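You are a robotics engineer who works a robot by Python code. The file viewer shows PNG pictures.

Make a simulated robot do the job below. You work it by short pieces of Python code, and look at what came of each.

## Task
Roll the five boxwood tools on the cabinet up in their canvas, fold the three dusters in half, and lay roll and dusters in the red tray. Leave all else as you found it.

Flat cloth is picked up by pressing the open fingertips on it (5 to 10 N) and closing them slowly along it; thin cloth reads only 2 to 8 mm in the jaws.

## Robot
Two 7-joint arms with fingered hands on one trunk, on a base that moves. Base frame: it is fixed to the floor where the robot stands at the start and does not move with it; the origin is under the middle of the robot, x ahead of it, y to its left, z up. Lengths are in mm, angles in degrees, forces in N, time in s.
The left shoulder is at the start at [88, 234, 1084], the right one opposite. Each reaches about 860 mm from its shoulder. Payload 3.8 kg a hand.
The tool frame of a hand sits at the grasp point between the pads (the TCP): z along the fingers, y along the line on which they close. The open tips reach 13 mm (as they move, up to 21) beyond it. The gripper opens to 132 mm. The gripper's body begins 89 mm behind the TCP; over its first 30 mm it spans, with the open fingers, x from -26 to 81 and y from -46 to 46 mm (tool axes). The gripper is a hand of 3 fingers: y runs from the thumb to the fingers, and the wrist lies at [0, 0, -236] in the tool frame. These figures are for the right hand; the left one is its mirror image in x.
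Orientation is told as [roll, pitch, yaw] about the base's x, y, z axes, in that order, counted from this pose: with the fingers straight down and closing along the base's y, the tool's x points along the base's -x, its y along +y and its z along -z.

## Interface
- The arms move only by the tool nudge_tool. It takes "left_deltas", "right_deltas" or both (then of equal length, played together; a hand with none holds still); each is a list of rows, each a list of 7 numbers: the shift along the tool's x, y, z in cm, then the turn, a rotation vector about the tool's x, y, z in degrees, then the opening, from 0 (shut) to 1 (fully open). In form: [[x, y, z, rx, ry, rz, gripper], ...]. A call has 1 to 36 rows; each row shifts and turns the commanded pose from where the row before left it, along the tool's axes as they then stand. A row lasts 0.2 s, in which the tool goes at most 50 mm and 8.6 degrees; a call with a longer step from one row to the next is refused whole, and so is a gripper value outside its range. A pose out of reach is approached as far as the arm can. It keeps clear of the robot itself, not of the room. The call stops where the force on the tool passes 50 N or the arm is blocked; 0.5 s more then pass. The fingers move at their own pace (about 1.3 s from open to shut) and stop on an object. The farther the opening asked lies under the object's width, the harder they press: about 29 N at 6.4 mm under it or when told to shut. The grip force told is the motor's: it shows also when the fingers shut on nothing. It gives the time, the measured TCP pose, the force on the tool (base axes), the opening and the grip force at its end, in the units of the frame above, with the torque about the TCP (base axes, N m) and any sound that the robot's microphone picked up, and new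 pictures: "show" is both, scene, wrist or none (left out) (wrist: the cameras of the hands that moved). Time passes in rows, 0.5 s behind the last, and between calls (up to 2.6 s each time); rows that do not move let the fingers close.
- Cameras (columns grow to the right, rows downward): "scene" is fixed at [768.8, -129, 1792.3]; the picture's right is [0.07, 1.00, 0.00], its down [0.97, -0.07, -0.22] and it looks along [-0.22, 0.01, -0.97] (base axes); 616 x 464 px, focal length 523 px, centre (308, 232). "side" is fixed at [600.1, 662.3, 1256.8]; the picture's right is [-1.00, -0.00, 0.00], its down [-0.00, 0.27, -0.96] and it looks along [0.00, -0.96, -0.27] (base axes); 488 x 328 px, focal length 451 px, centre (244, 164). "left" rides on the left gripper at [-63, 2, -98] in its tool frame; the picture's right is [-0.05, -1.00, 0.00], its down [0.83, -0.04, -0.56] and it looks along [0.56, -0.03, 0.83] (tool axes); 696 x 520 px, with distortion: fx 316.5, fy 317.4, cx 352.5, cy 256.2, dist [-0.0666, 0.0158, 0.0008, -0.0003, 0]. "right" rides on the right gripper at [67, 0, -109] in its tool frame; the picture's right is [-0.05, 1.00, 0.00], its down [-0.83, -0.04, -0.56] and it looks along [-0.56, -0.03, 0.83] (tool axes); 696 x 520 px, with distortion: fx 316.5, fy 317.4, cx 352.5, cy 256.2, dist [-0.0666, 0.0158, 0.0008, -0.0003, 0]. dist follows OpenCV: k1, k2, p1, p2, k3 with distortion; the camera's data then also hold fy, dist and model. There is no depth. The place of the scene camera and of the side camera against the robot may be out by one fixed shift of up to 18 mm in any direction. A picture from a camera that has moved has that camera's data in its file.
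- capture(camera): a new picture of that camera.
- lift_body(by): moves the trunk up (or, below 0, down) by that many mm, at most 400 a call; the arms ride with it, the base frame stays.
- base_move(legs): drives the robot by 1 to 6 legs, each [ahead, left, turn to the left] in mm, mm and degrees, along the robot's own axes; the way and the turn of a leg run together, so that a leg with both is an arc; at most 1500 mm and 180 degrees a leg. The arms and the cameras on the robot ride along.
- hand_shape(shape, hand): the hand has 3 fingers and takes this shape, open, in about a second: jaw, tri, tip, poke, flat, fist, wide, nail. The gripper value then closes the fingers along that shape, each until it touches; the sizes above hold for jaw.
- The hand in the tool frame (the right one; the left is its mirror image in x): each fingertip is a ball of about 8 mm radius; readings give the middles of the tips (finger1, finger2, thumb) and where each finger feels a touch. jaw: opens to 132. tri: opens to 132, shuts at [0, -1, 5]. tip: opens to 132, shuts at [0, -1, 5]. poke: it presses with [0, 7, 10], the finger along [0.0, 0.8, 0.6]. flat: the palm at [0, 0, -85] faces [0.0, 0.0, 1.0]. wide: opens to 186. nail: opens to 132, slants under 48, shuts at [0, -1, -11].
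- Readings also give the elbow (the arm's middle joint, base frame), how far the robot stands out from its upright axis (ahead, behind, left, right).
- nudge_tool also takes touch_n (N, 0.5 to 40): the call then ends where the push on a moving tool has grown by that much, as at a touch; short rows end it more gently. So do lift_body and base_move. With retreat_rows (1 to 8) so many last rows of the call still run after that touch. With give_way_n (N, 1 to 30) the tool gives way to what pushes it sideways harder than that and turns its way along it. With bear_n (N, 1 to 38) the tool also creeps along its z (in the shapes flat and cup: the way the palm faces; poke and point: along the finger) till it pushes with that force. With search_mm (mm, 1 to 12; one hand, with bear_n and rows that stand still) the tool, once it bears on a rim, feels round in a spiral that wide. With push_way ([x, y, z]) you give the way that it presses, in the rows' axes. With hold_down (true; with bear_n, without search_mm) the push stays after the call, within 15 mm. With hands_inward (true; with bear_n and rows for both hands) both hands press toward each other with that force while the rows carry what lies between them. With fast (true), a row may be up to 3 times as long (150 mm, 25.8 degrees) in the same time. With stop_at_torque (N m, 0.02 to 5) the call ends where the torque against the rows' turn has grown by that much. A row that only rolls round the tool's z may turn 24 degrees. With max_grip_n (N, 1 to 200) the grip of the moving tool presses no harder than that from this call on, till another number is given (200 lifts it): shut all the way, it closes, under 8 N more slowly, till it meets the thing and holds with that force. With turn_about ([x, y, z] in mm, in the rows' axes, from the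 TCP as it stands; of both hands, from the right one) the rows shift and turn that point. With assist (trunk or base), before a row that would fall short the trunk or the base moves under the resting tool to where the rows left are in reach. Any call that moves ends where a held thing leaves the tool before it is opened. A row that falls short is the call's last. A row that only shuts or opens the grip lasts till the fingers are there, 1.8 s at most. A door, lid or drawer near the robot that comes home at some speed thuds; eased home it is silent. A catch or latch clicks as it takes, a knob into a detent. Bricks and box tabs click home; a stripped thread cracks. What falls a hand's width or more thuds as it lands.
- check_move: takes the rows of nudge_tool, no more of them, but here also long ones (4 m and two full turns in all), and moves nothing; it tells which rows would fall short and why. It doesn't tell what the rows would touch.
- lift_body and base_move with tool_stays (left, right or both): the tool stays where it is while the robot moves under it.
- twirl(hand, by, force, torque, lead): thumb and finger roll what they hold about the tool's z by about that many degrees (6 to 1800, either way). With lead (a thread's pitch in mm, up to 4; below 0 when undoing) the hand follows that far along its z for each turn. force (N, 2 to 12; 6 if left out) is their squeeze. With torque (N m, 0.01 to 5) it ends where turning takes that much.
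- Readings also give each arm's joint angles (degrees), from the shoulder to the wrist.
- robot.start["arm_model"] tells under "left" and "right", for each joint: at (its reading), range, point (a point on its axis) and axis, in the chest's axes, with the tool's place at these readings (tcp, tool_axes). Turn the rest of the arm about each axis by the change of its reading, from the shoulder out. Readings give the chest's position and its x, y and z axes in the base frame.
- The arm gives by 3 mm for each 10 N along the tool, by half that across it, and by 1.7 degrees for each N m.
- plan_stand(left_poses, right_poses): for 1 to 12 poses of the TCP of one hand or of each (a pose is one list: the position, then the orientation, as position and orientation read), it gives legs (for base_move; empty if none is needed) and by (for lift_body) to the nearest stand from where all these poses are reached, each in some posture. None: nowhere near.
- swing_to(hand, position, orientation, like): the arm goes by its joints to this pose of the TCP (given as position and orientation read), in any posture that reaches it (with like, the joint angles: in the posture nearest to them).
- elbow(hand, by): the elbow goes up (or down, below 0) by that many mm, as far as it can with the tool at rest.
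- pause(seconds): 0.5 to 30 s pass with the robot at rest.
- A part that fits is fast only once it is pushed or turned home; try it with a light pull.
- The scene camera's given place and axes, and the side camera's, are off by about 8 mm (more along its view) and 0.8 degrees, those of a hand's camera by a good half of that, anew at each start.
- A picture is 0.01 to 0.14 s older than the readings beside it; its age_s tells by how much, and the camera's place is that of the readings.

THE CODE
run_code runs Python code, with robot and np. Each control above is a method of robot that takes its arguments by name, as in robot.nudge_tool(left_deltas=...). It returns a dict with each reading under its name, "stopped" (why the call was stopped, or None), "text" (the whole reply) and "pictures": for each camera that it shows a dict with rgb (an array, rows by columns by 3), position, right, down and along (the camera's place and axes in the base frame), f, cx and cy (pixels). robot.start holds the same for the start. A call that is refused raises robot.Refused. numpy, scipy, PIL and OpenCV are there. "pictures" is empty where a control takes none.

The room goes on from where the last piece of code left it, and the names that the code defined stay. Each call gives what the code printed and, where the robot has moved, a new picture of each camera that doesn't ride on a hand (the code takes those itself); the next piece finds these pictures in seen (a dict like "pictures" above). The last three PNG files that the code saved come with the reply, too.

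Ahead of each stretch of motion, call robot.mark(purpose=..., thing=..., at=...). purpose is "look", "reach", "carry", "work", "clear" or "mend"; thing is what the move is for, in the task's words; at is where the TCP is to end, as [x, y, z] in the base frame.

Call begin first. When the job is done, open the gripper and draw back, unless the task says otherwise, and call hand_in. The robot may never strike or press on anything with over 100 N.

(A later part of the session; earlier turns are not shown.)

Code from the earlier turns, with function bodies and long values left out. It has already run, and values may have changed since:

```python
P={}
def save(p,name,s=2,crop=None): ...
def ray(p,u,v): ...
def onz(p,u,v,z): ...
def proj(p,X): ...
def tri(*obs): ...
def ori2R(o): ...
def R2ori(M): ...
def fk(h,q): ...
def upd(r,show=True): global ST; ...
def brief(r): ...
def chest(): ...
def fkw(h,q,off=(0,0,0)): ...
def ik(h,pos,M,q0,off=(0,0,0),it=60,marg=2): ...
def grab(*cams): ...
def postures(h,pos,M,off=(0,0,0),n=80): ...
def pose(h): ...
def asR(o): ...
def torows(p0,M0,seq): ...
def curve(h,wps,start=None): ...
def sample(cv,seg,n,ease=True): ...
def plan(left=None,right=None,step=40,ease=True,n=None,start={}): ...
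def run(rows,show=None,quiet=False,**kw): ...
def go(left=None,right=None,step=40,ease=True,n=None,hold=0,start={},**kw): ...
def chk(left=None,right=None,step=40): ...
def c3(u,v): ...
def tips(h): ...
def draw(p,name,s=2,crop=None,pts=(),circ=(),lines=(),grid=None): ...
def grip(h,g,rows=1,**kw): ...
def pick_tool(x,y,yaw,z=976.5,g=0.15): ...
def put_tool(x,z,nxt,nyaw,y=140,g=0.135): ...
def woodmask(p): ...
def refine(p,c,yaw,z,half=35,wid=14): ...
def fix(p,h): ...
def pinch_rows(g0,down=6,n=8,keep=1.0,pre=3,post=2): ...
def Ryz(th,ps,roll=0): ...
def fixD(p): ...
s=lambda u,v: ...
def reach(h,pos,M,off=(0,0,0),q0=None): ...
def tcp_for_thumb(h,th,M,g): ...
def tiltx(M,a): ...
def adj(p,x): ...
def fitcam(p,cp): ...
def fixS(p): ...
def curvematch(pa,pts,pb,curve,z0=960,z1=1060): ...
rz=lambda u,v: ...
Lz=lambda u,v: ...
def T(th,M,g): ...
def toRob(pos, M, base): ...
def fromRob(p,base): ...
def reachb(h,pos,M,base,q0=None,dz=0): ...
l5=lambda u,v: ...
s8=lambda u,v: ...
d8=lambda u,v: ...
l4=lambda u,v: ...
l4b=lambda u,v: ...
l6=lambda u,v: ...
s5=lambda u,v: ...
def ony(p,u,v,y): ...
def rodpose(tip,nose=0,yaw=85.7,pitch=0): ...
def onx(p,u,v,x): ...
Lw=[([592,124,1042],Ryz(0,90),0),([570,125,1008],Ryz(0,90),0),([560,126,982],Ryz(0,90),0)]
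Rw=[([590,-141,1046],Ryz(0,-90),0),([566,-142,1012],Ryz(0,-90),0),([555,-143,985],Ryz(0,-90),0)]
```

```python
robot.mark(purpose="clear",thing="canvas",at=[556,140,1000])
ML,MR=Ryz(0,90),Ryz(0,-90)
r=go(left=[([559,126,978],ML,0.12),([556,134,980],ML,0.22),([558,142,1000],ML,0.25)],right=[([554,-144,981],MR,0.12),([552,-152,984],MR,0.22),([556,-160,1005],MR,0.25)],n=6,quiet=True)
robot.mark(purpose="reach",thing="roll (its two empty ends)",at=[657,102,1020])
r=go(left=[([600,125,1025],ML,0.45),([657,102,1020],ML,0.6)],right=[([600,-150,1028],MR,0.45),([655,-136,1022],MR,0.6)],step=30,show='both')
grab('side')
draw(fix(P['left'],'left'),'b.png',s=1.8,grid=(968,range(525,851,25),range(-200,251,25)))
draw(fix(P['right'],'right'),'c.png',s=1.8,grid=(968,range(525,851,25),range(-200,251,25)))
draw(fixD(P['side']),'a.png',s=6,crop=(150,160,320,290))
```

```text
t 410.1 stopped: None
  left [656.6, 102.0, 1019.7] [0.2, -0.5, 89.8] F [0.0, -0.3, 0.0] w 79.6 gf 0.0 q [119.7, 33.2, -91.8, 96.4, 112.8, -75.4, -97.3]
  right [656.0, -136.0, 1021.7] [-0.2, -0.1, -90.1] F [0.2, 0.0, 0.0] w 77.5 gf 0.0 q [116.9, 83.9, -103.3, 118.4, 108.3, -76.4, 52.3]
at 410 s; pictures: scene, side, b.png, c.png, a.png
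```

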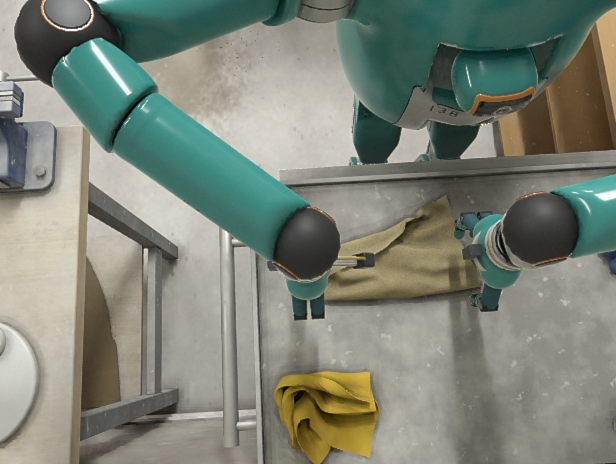

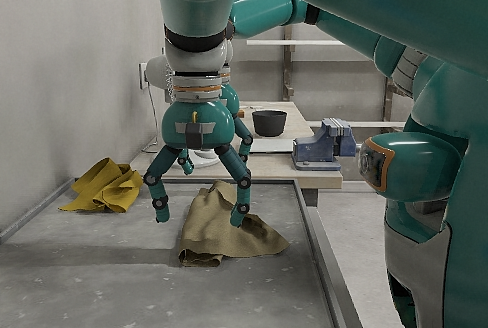

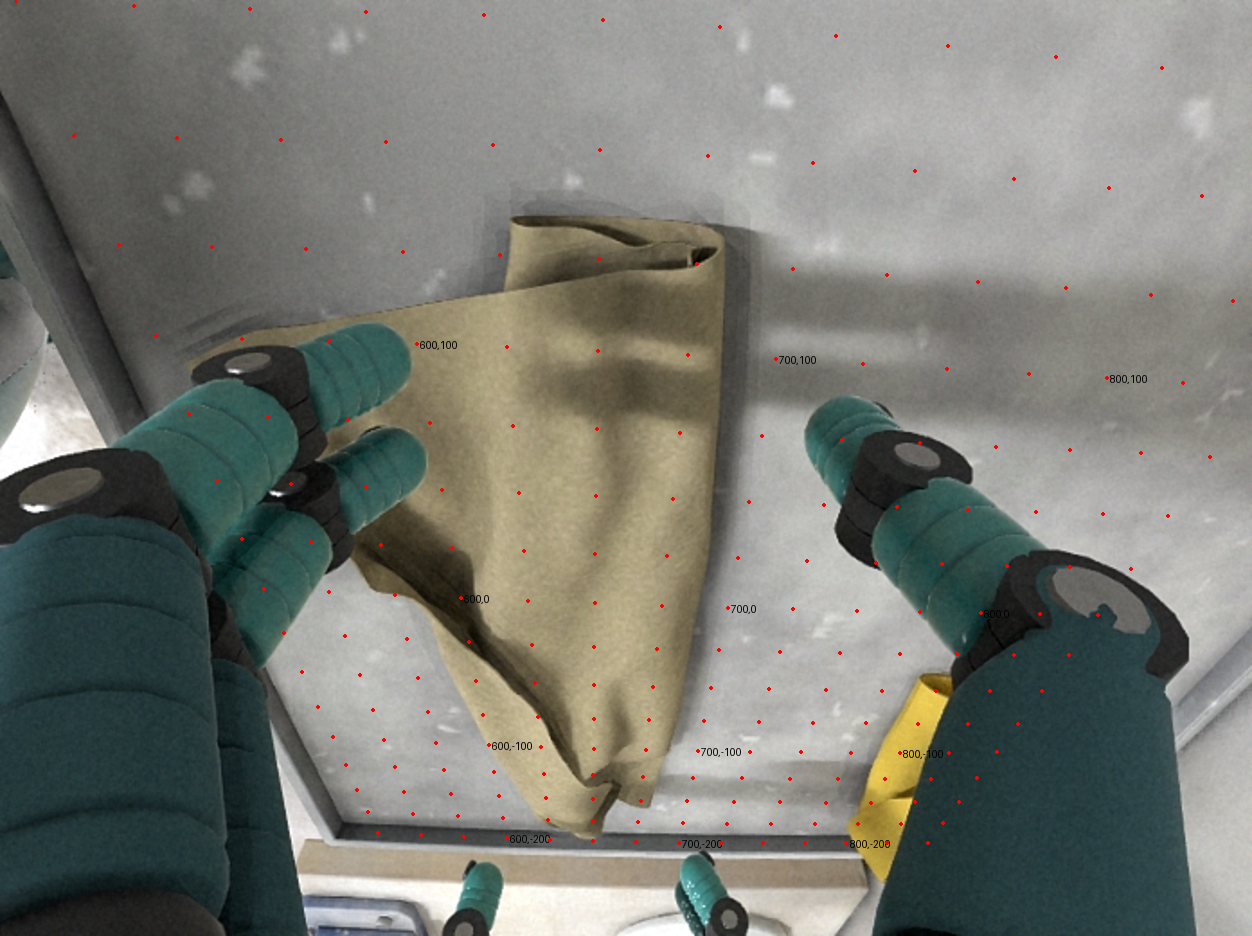

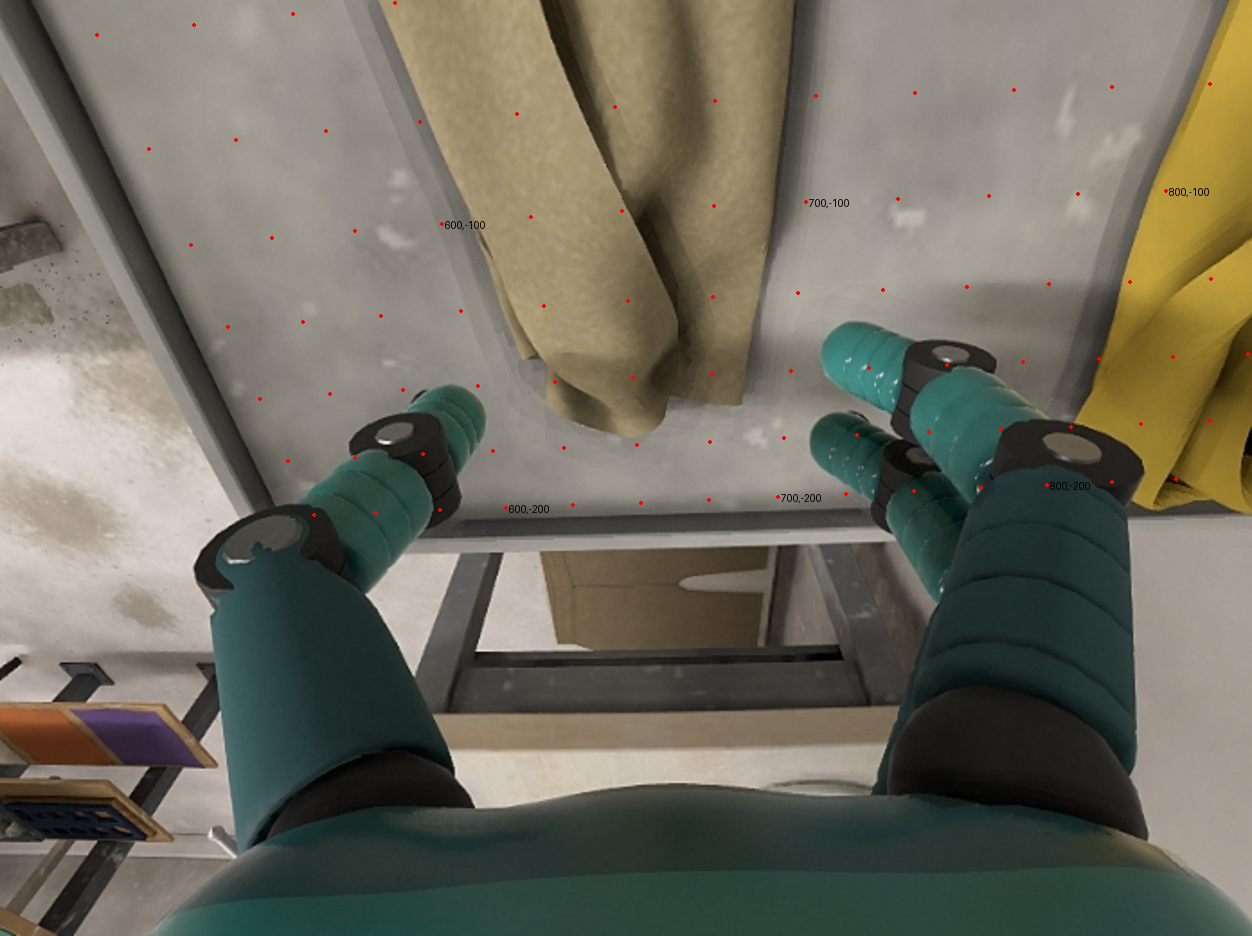

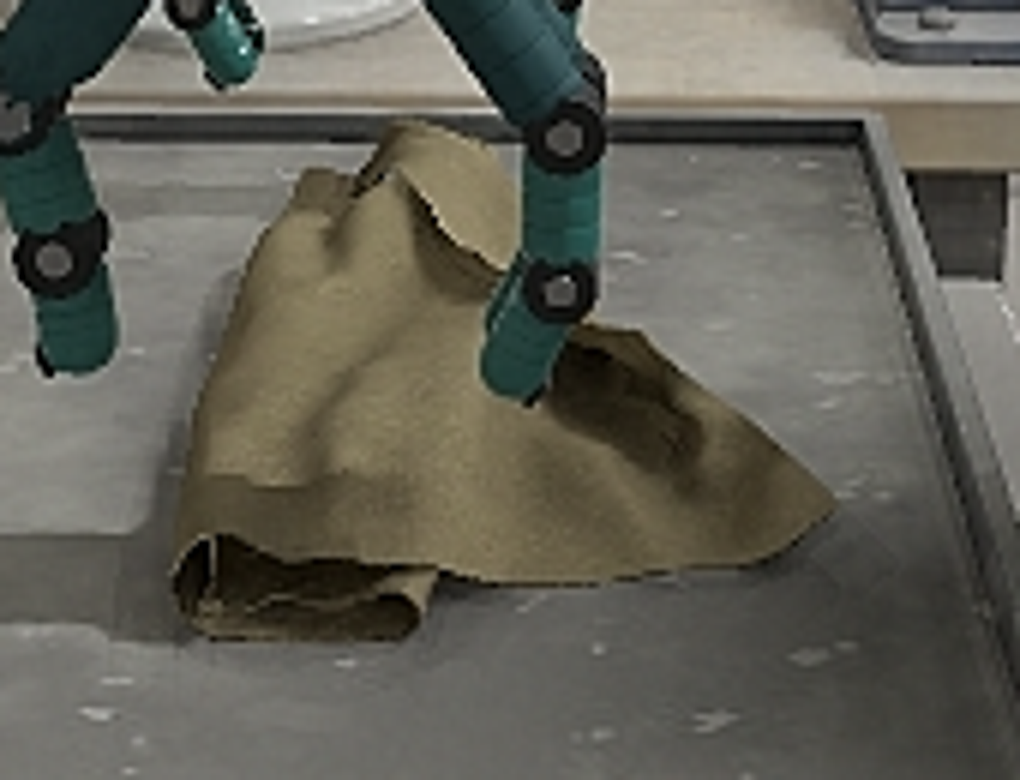

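```python
pl=fix(P['left'],'left');pr=fix(P['right'],'right');ps=fixD(P['side']);pc=fixS(P['scene'])
save(P['right'],'c.png',s=5,crop=(240,60,460,270))
save(P['left'],'b.png',s=8,crop=(250,350,400,480))
save(P['side'],'a.png',s=16,crop=(190,170,260,220))
edgeR=[(545/1.8,10/1.8),(585/1.8,110/1.8),(630/1.8,205/1.8),(668/1.8,285/1.8),(678/1.8,335/1.8),(668/1.8,400/1.8),(640/1.8,436/1.8),(590/1.8,430/1.8),(550/1.8,405/1.8)]
edgeL=[(415/1.8,597/1.8),(470/1.8,645/1.8),(535/1.8,708/1.8),(560/1.8,755/1.8),(590/1.8,785/1.8),(615/1.8,786/1.8),(605/1.8,815/1.8),(595/1.8,838/1.8),(560/1.8,835/1.8),(545/1.8,820/1.8)]
_=curvematch(pr,edgeR,pl,edgeL)
```

```text
[303.   6.] [ 642.  -60. 1024.] 0.5
[325.  61.] [ 647.  -74. 1018.] 0.2
[350. 114.] [653. -95. 988.] 0.2
[371. 158.] [ 662. -118.  977.] 0.7
[377. 186.] [ 665. -137.  968.] 3.5
[371. 222.] [ 662. -163.  960.] 1.2
[356. 242.] [ 652. -163.  982.] 0.3
[328. 239.] [ 637. -160.  982.] 0.3
[306. 225.] [ 625. -153.  978.] 1.5
at 410 s; pictures: c.png, b.png, a.png
```

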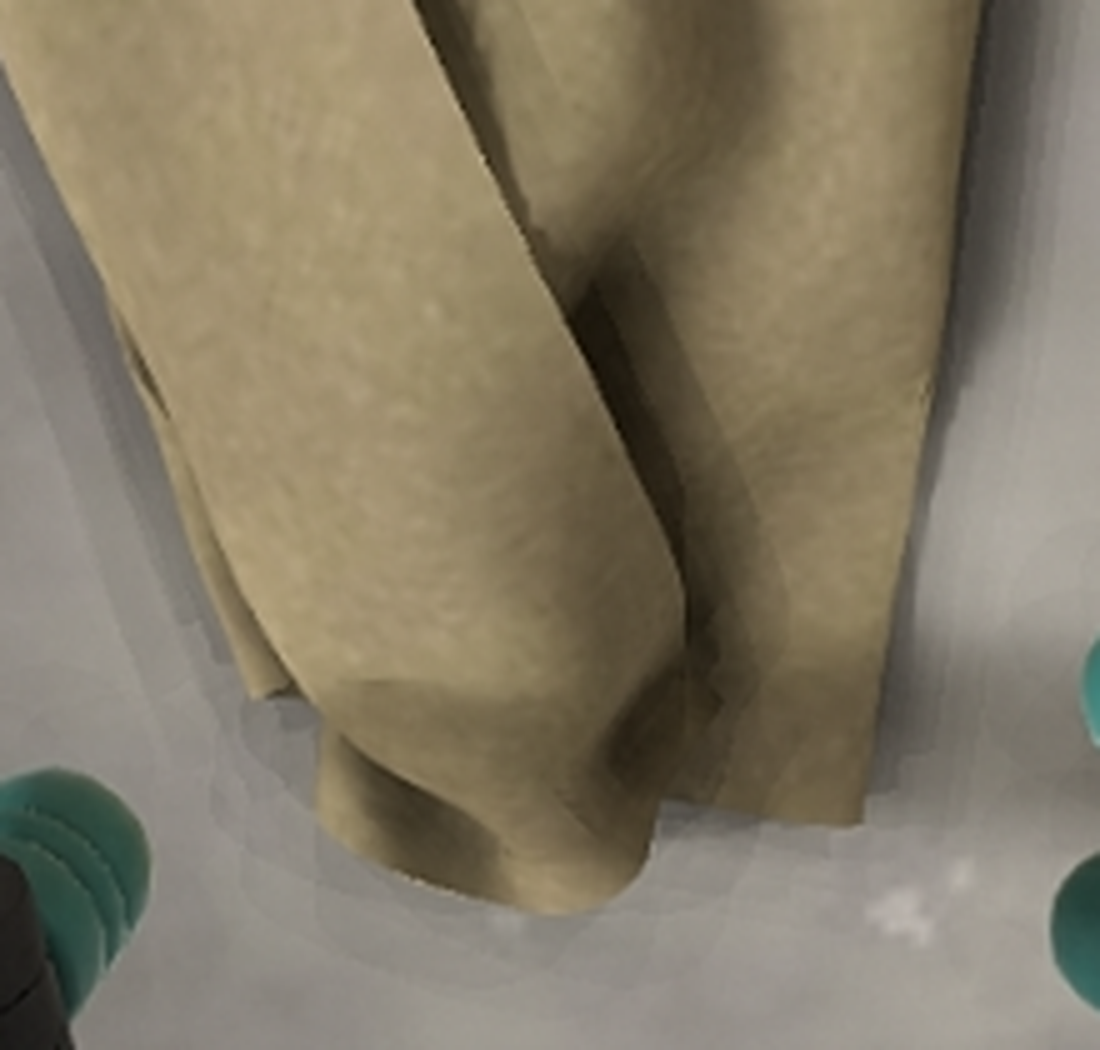

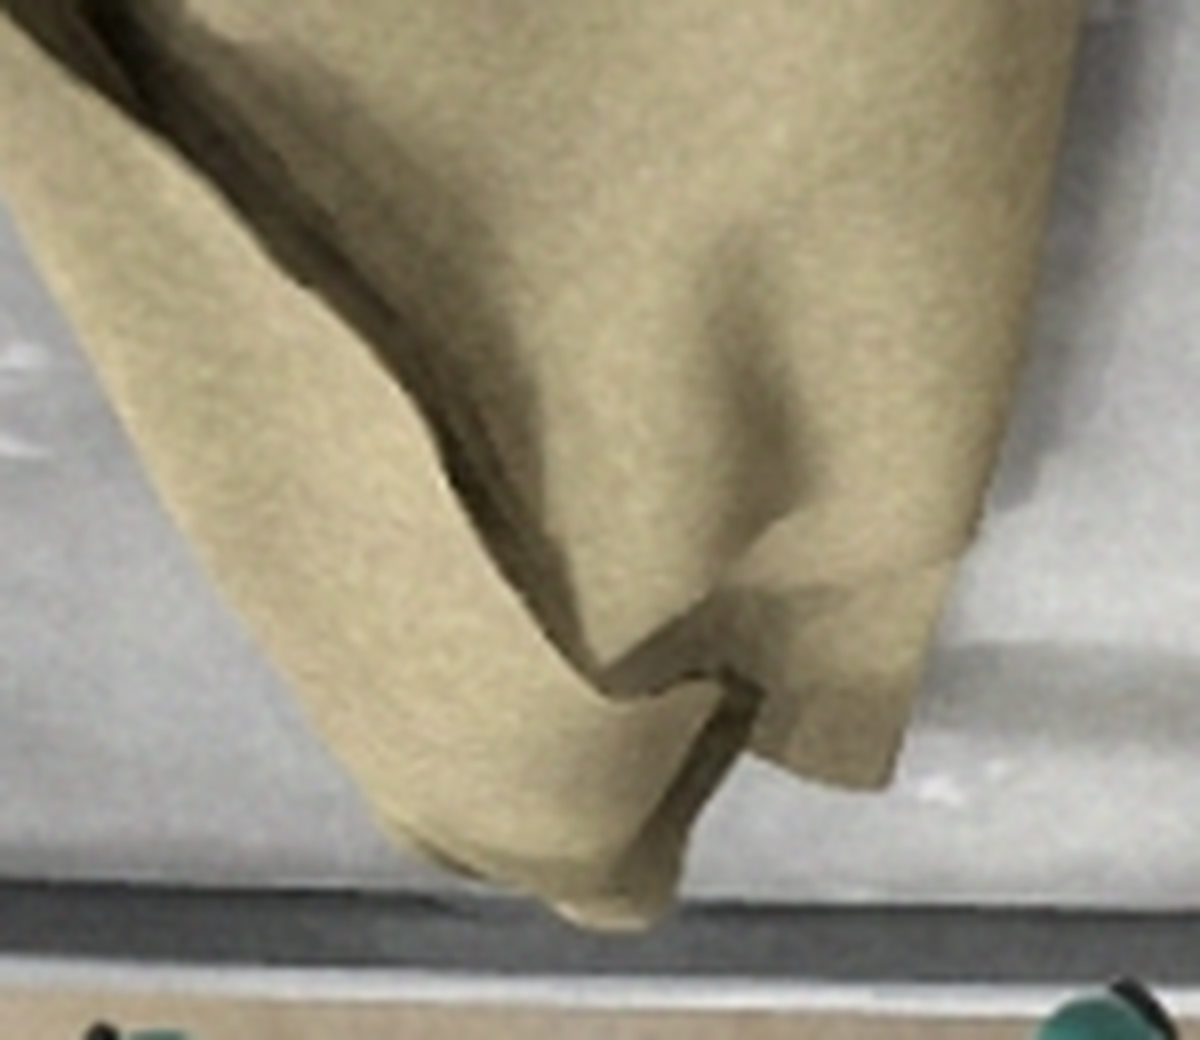

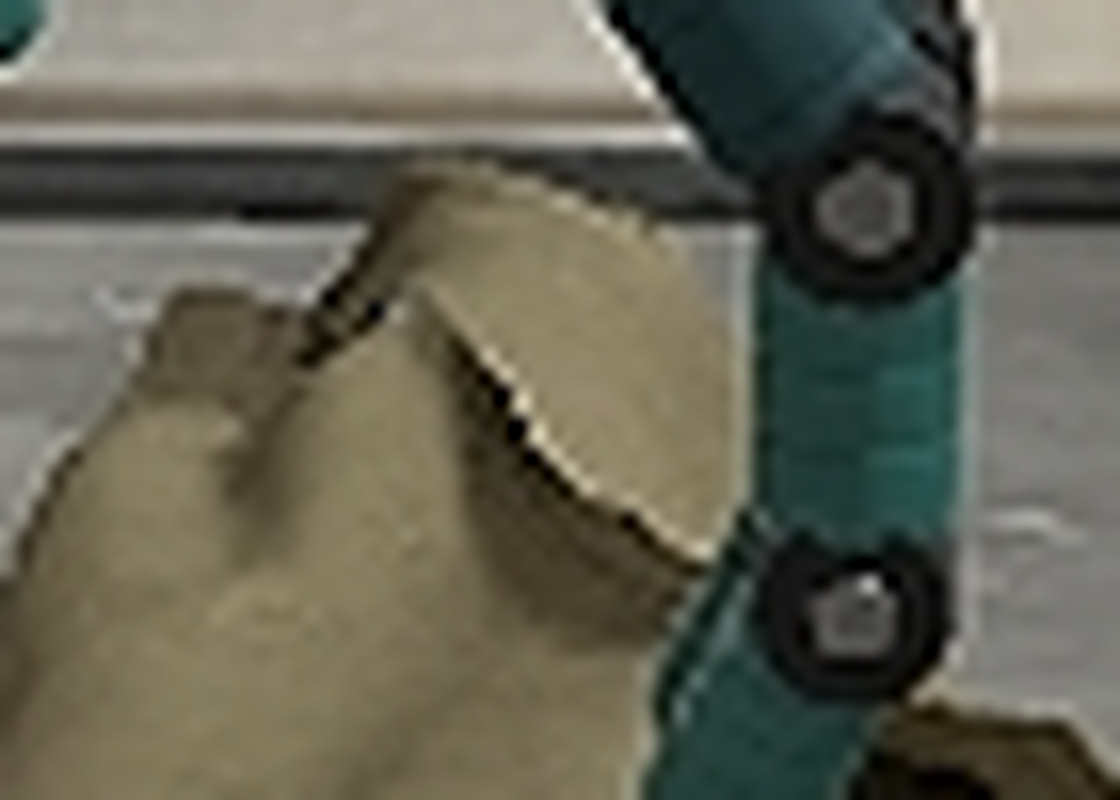

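```python
robot.mark(purpose="mend",thing="canvas (tail's right corner)",at=[660,-146,982])
r=go(right=[([653,-146,1012],MR,0.22),([652,-146,983],MR,0.22)],step=12,show='wrist')
save(P['right'],'a.png',s=3.5,crop=(200,60,520,340))
grab('left','side');save(P['left'],'b.png',s=8,crop=(250,370,420,500));save(P['side'],'c.png',s=16,crop=(185,165,260,220))
```

```text
t 412.5 stopped: None
  left [656.3, 102.0, 1020.0] [0.1, -0.4, 89.8] F [0.0, -0.3, -0.1] w 80.0 gf 0.0 q [119.8, 33.3, -91.8, 96.6, 112.6, -75.3, -97.2]
  right [651.4, -146.5, 983.0] [-0.1, -0.1, -90.2] F [0.2, 0.0, 0.1] w 29.2 gf 0.1 q [112.1, 84.6, -104.7, 120.2, 103.5, -71.9, 52.7]
at 413 s; pictures: scene, side, a.png, b.png, c.png
```

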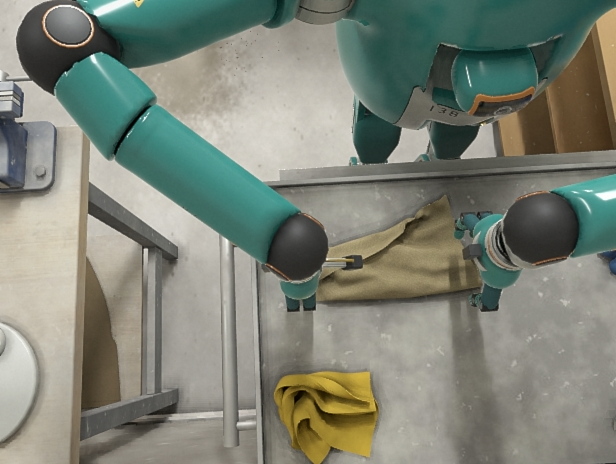

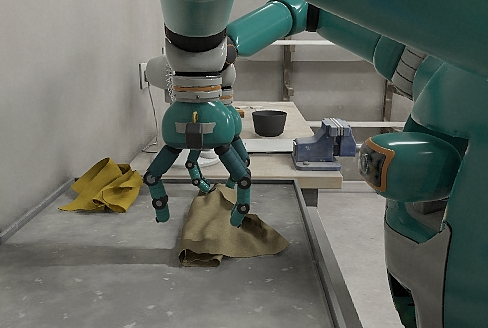

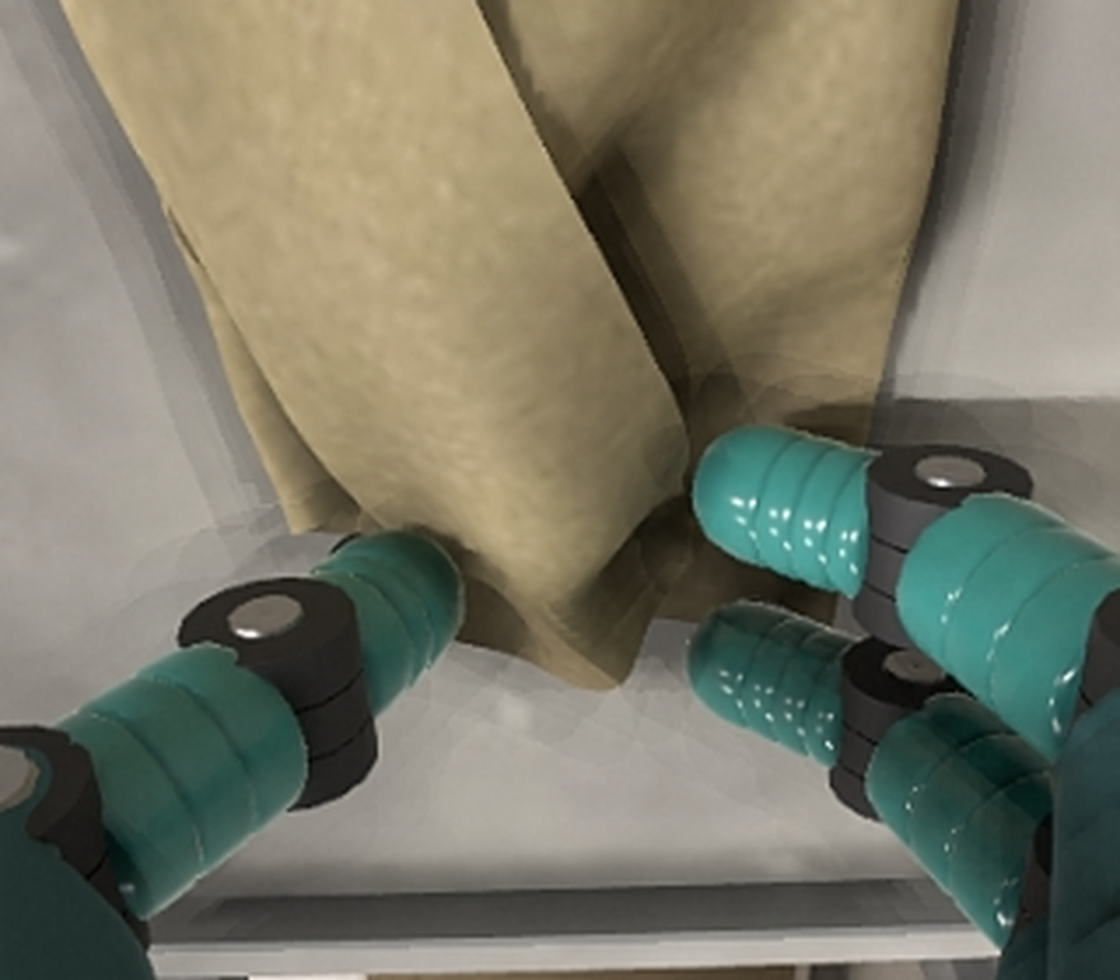

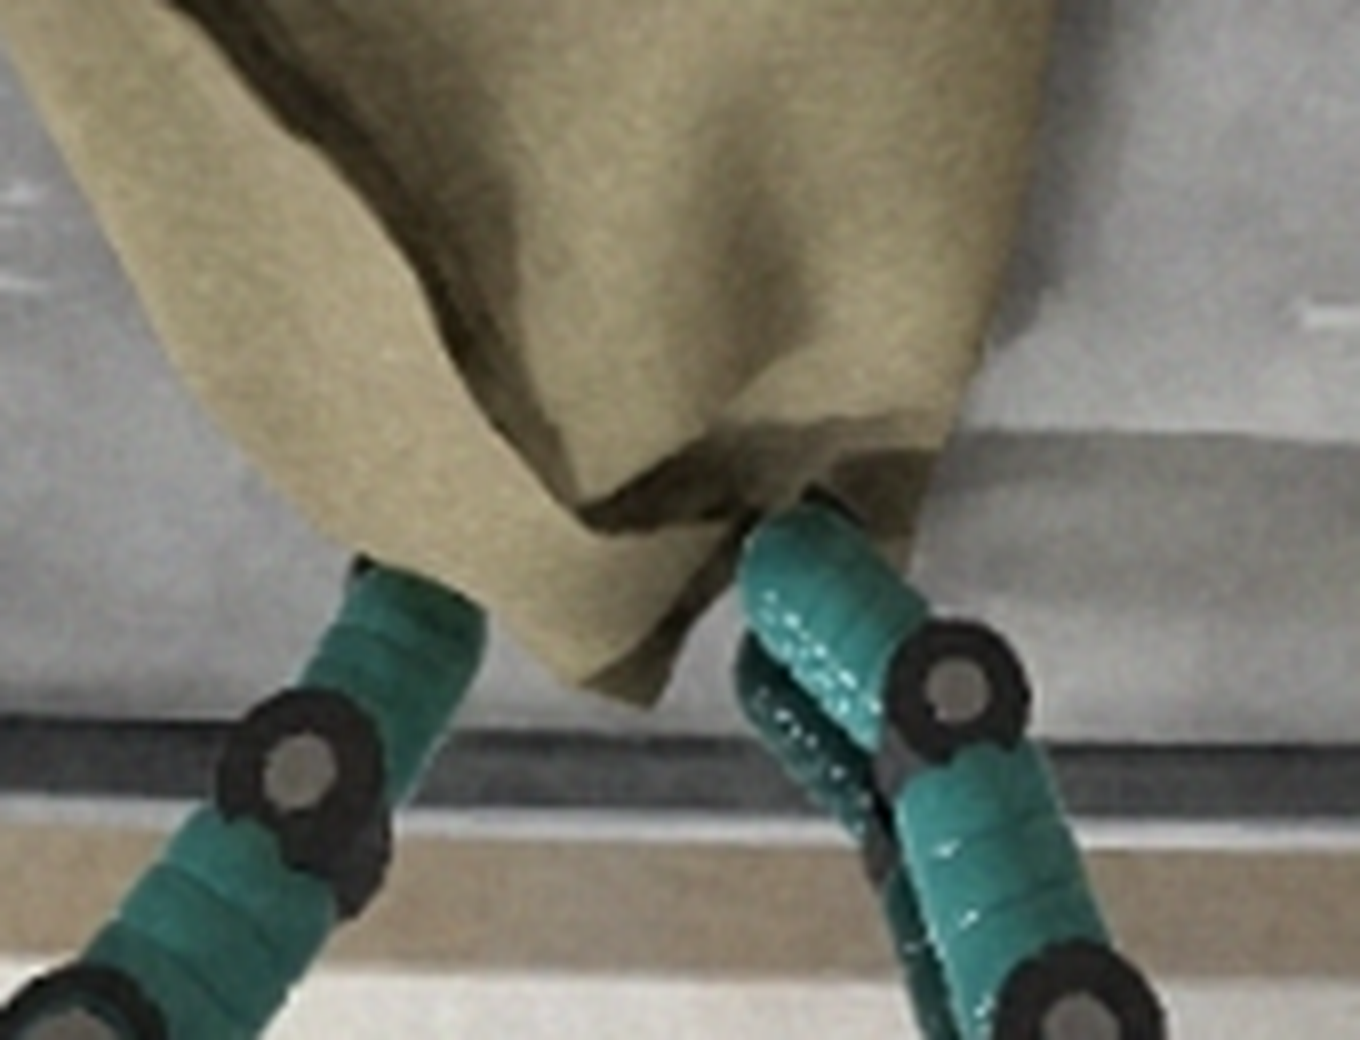

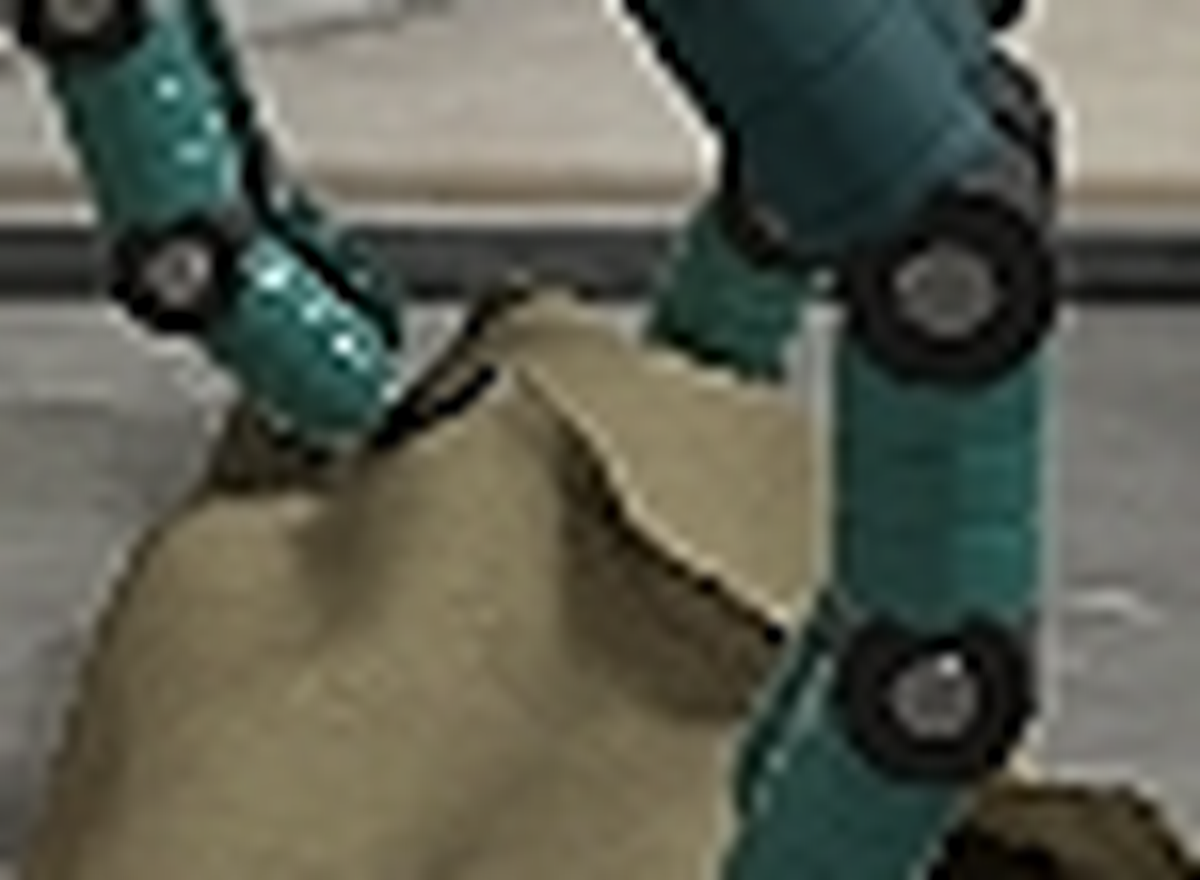

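```python
robot.mark(purpose="mend",thing="canvas (tail's right corner)",at=[630,-146,1012])
rows=[[0,0.15,0,0,0,0,g] for g in (0.17,0.12,0.07,0.03,0)]+[[0,0,0,0,0,0,0]]
r=run({'right':rows},max_grip_n=10)
r=go(right=[([652,-146,1000],MR,0),([630,-146,1014],MR,0)],step=10,show='wrist')
save(P['right'],'a.png',s=3.5,crop=(200,60,520,340))
grab('left','side');save(P['left'],'b.png',s=5,crop=(200,330,440,520));save(P['side'],'c.png',s=12,crop=(185,150,280,230))
```

```text
t 414.2 stopped: None
  left [656.3, 102.0, 1019.9] [0.1, -0.4, 89.8] F [0.0, -0.3, -0.1] w 80.0 gf 0.0 q [119.8, 33.3, -91.8, 96.6, 112.6, -75.3, -97.2]
  right [659.4, -146.9, 983.2] [-0.1, -0.1, -90.2] F [0.4, -0.1, 0.0] w 8.7 gf 9.5 q [111.7, 83.7, -104.4, 118.3, 103.9, -72.0, 51.7]
t 415.8 stopped: None
  left [656.3, 102.1, 1019.9] [0.1, -0.4, 89.8] F [0.1, -0.2, -0.1] w 80.0 gf 0.0 q [119.7, 33.3, -91.8, 96.6, 112.7, -75.3, -97.2]
  right [629.4, -145.8, 1013.3] [0.1, -0.1, -89.7] F [0.4, 0.0, 0.0] w 3.2 gf 10.1 q [115.1, 88.6, -102.1, 124.4, 106.0, -76.2, 53.6]
at 416 s; pictures: scene, side, a.png, b.png, c.png
```

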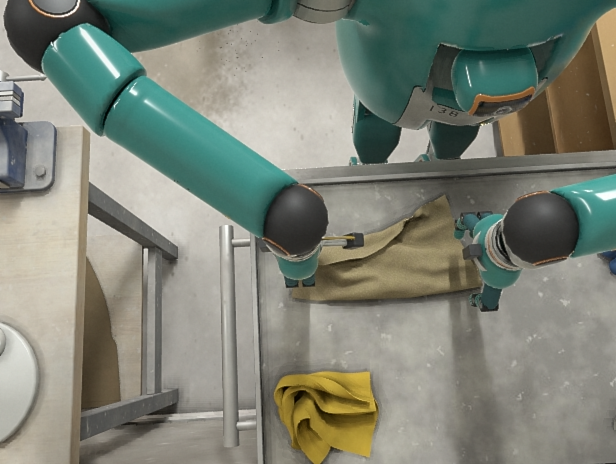

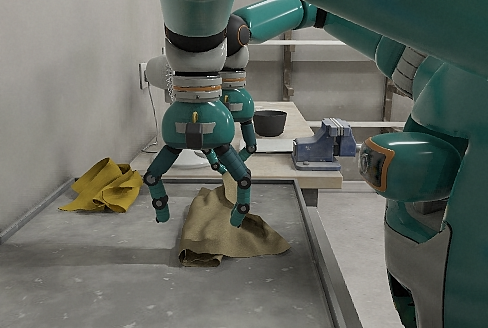

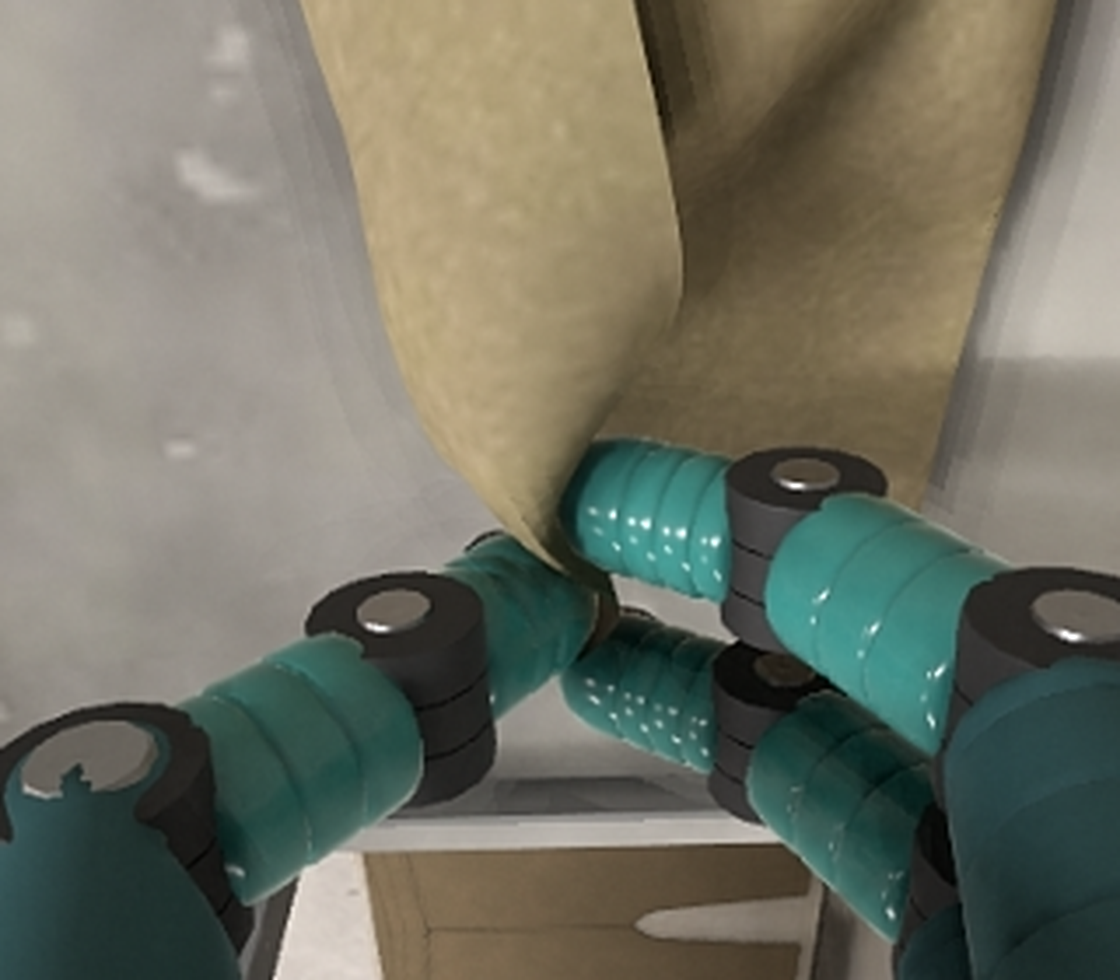

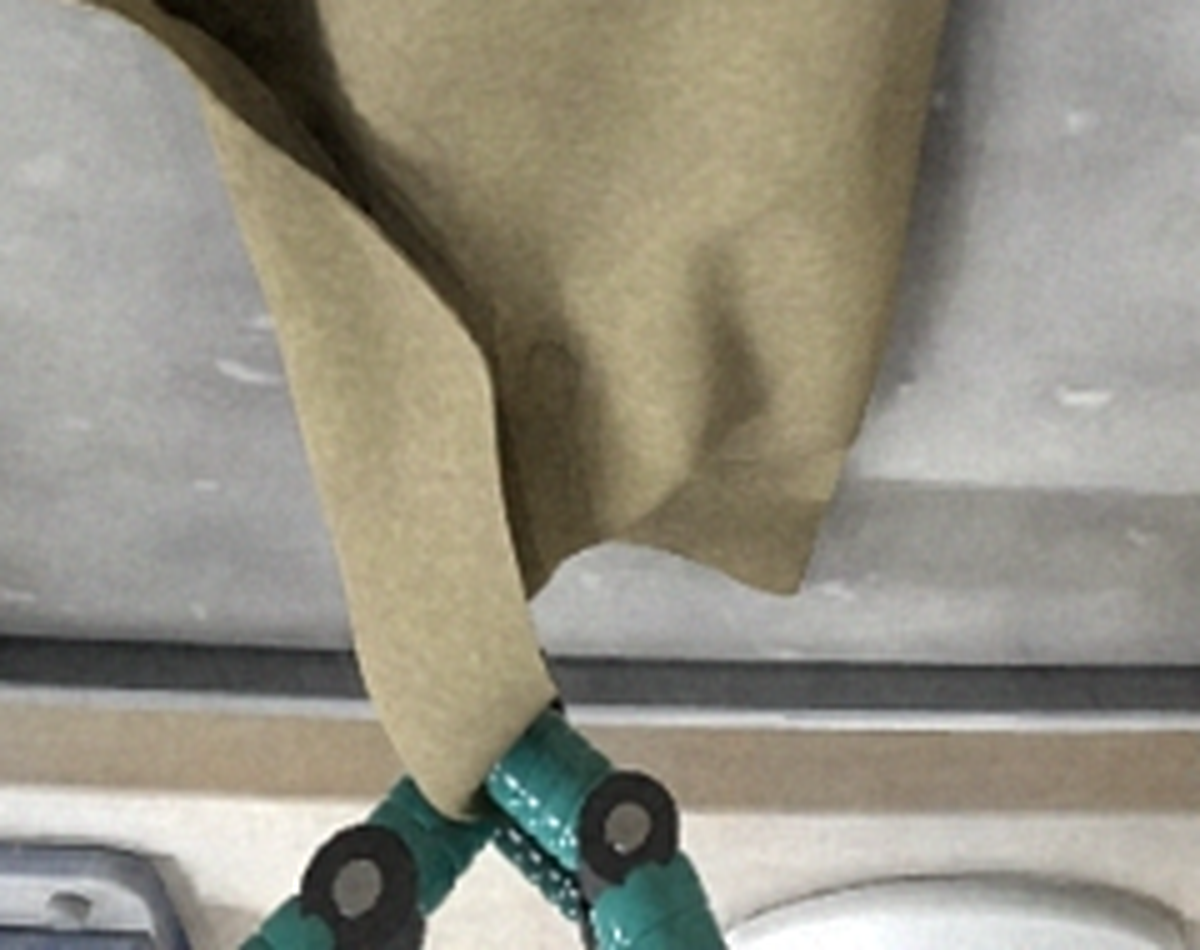

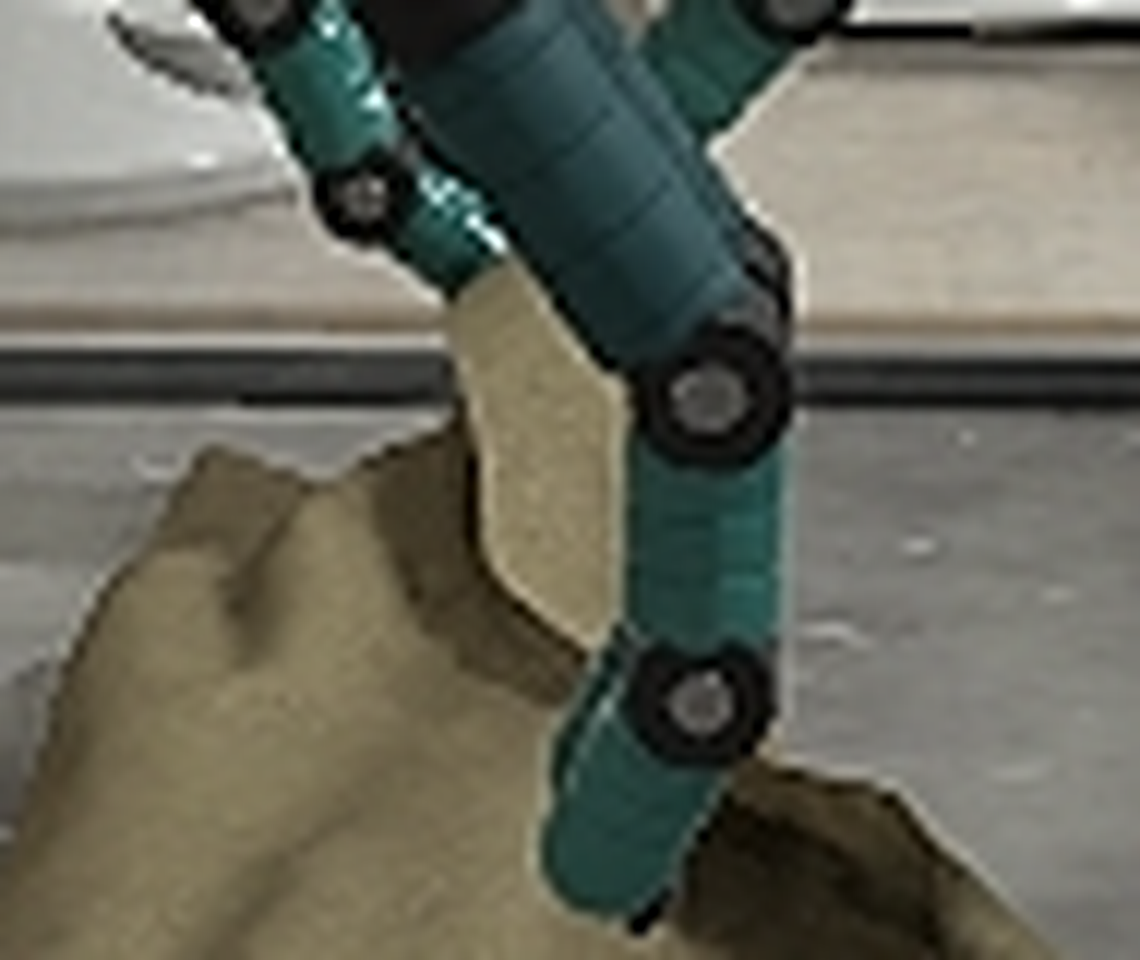

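```python
robot.mark(purpose="mend",thing="canvas (tail's right corner)",at=[575,-146,990])
r=go(right=[([598,-146,1010],MR,0),([574,-146,990],MR,0)],step=14,show='wrist')
save(P['right'],'a.png',s=2.5,crop=(150,0,560,340))
robot.mark(purpose="clear",thing="canvas",at=[525,-146,1015])
r=go(right=[([566,-146,988],MR,0.15),([548,-146,988],MR,0.3),([526,-146,996],MR,0.32),([522,-146,1022],MR,0.32)],n=8,show='wrist')
grab('left','side');save(P['right'],'b.png',s=1.8);save(P['left'],'c.png',s=1.8)
```

```text
t 417.3 stopped: None
  left [656.3, 102.1, 1019.9] [0.1, -0.4, 89.8] F [0.1, 0.0, -0.1] w 80.0 gf 0.0 q [119.7, 33.3, -91.8, 96.6, 112.7, -75.3, -97.2]
  right [574.0, -145.8, 989.7] [0.2, 0.3, -90.2] F [0.6, -0.1, -0.1] w 3.2 gf 10.3 q [112.6, 95.0, -102.5, 136.7, 101.3, -73.5, 60.1]
t 420.8 stopped: None
  left [656.6, 101.8, 1020.0] [0.1, -0.4, 89.8] F [0.1, -0.2, -0.2] w 80.0 gf 0.1 q [119.3, 33.2, -91.6, 96.4, 112.5, -75.4, -97.3]
  right [522.6, -146.0, 1023.1] [-0.3, -0.1, -89.7] F [0.4, 0.0, -0.1] w 42.1 gf 0.2 q [47.1, 88.7, -16.8, 143.1, 107.1, -99.8, 68.5]
at 421 s; pictures: scene, side, a.png, b.png, c.png
```

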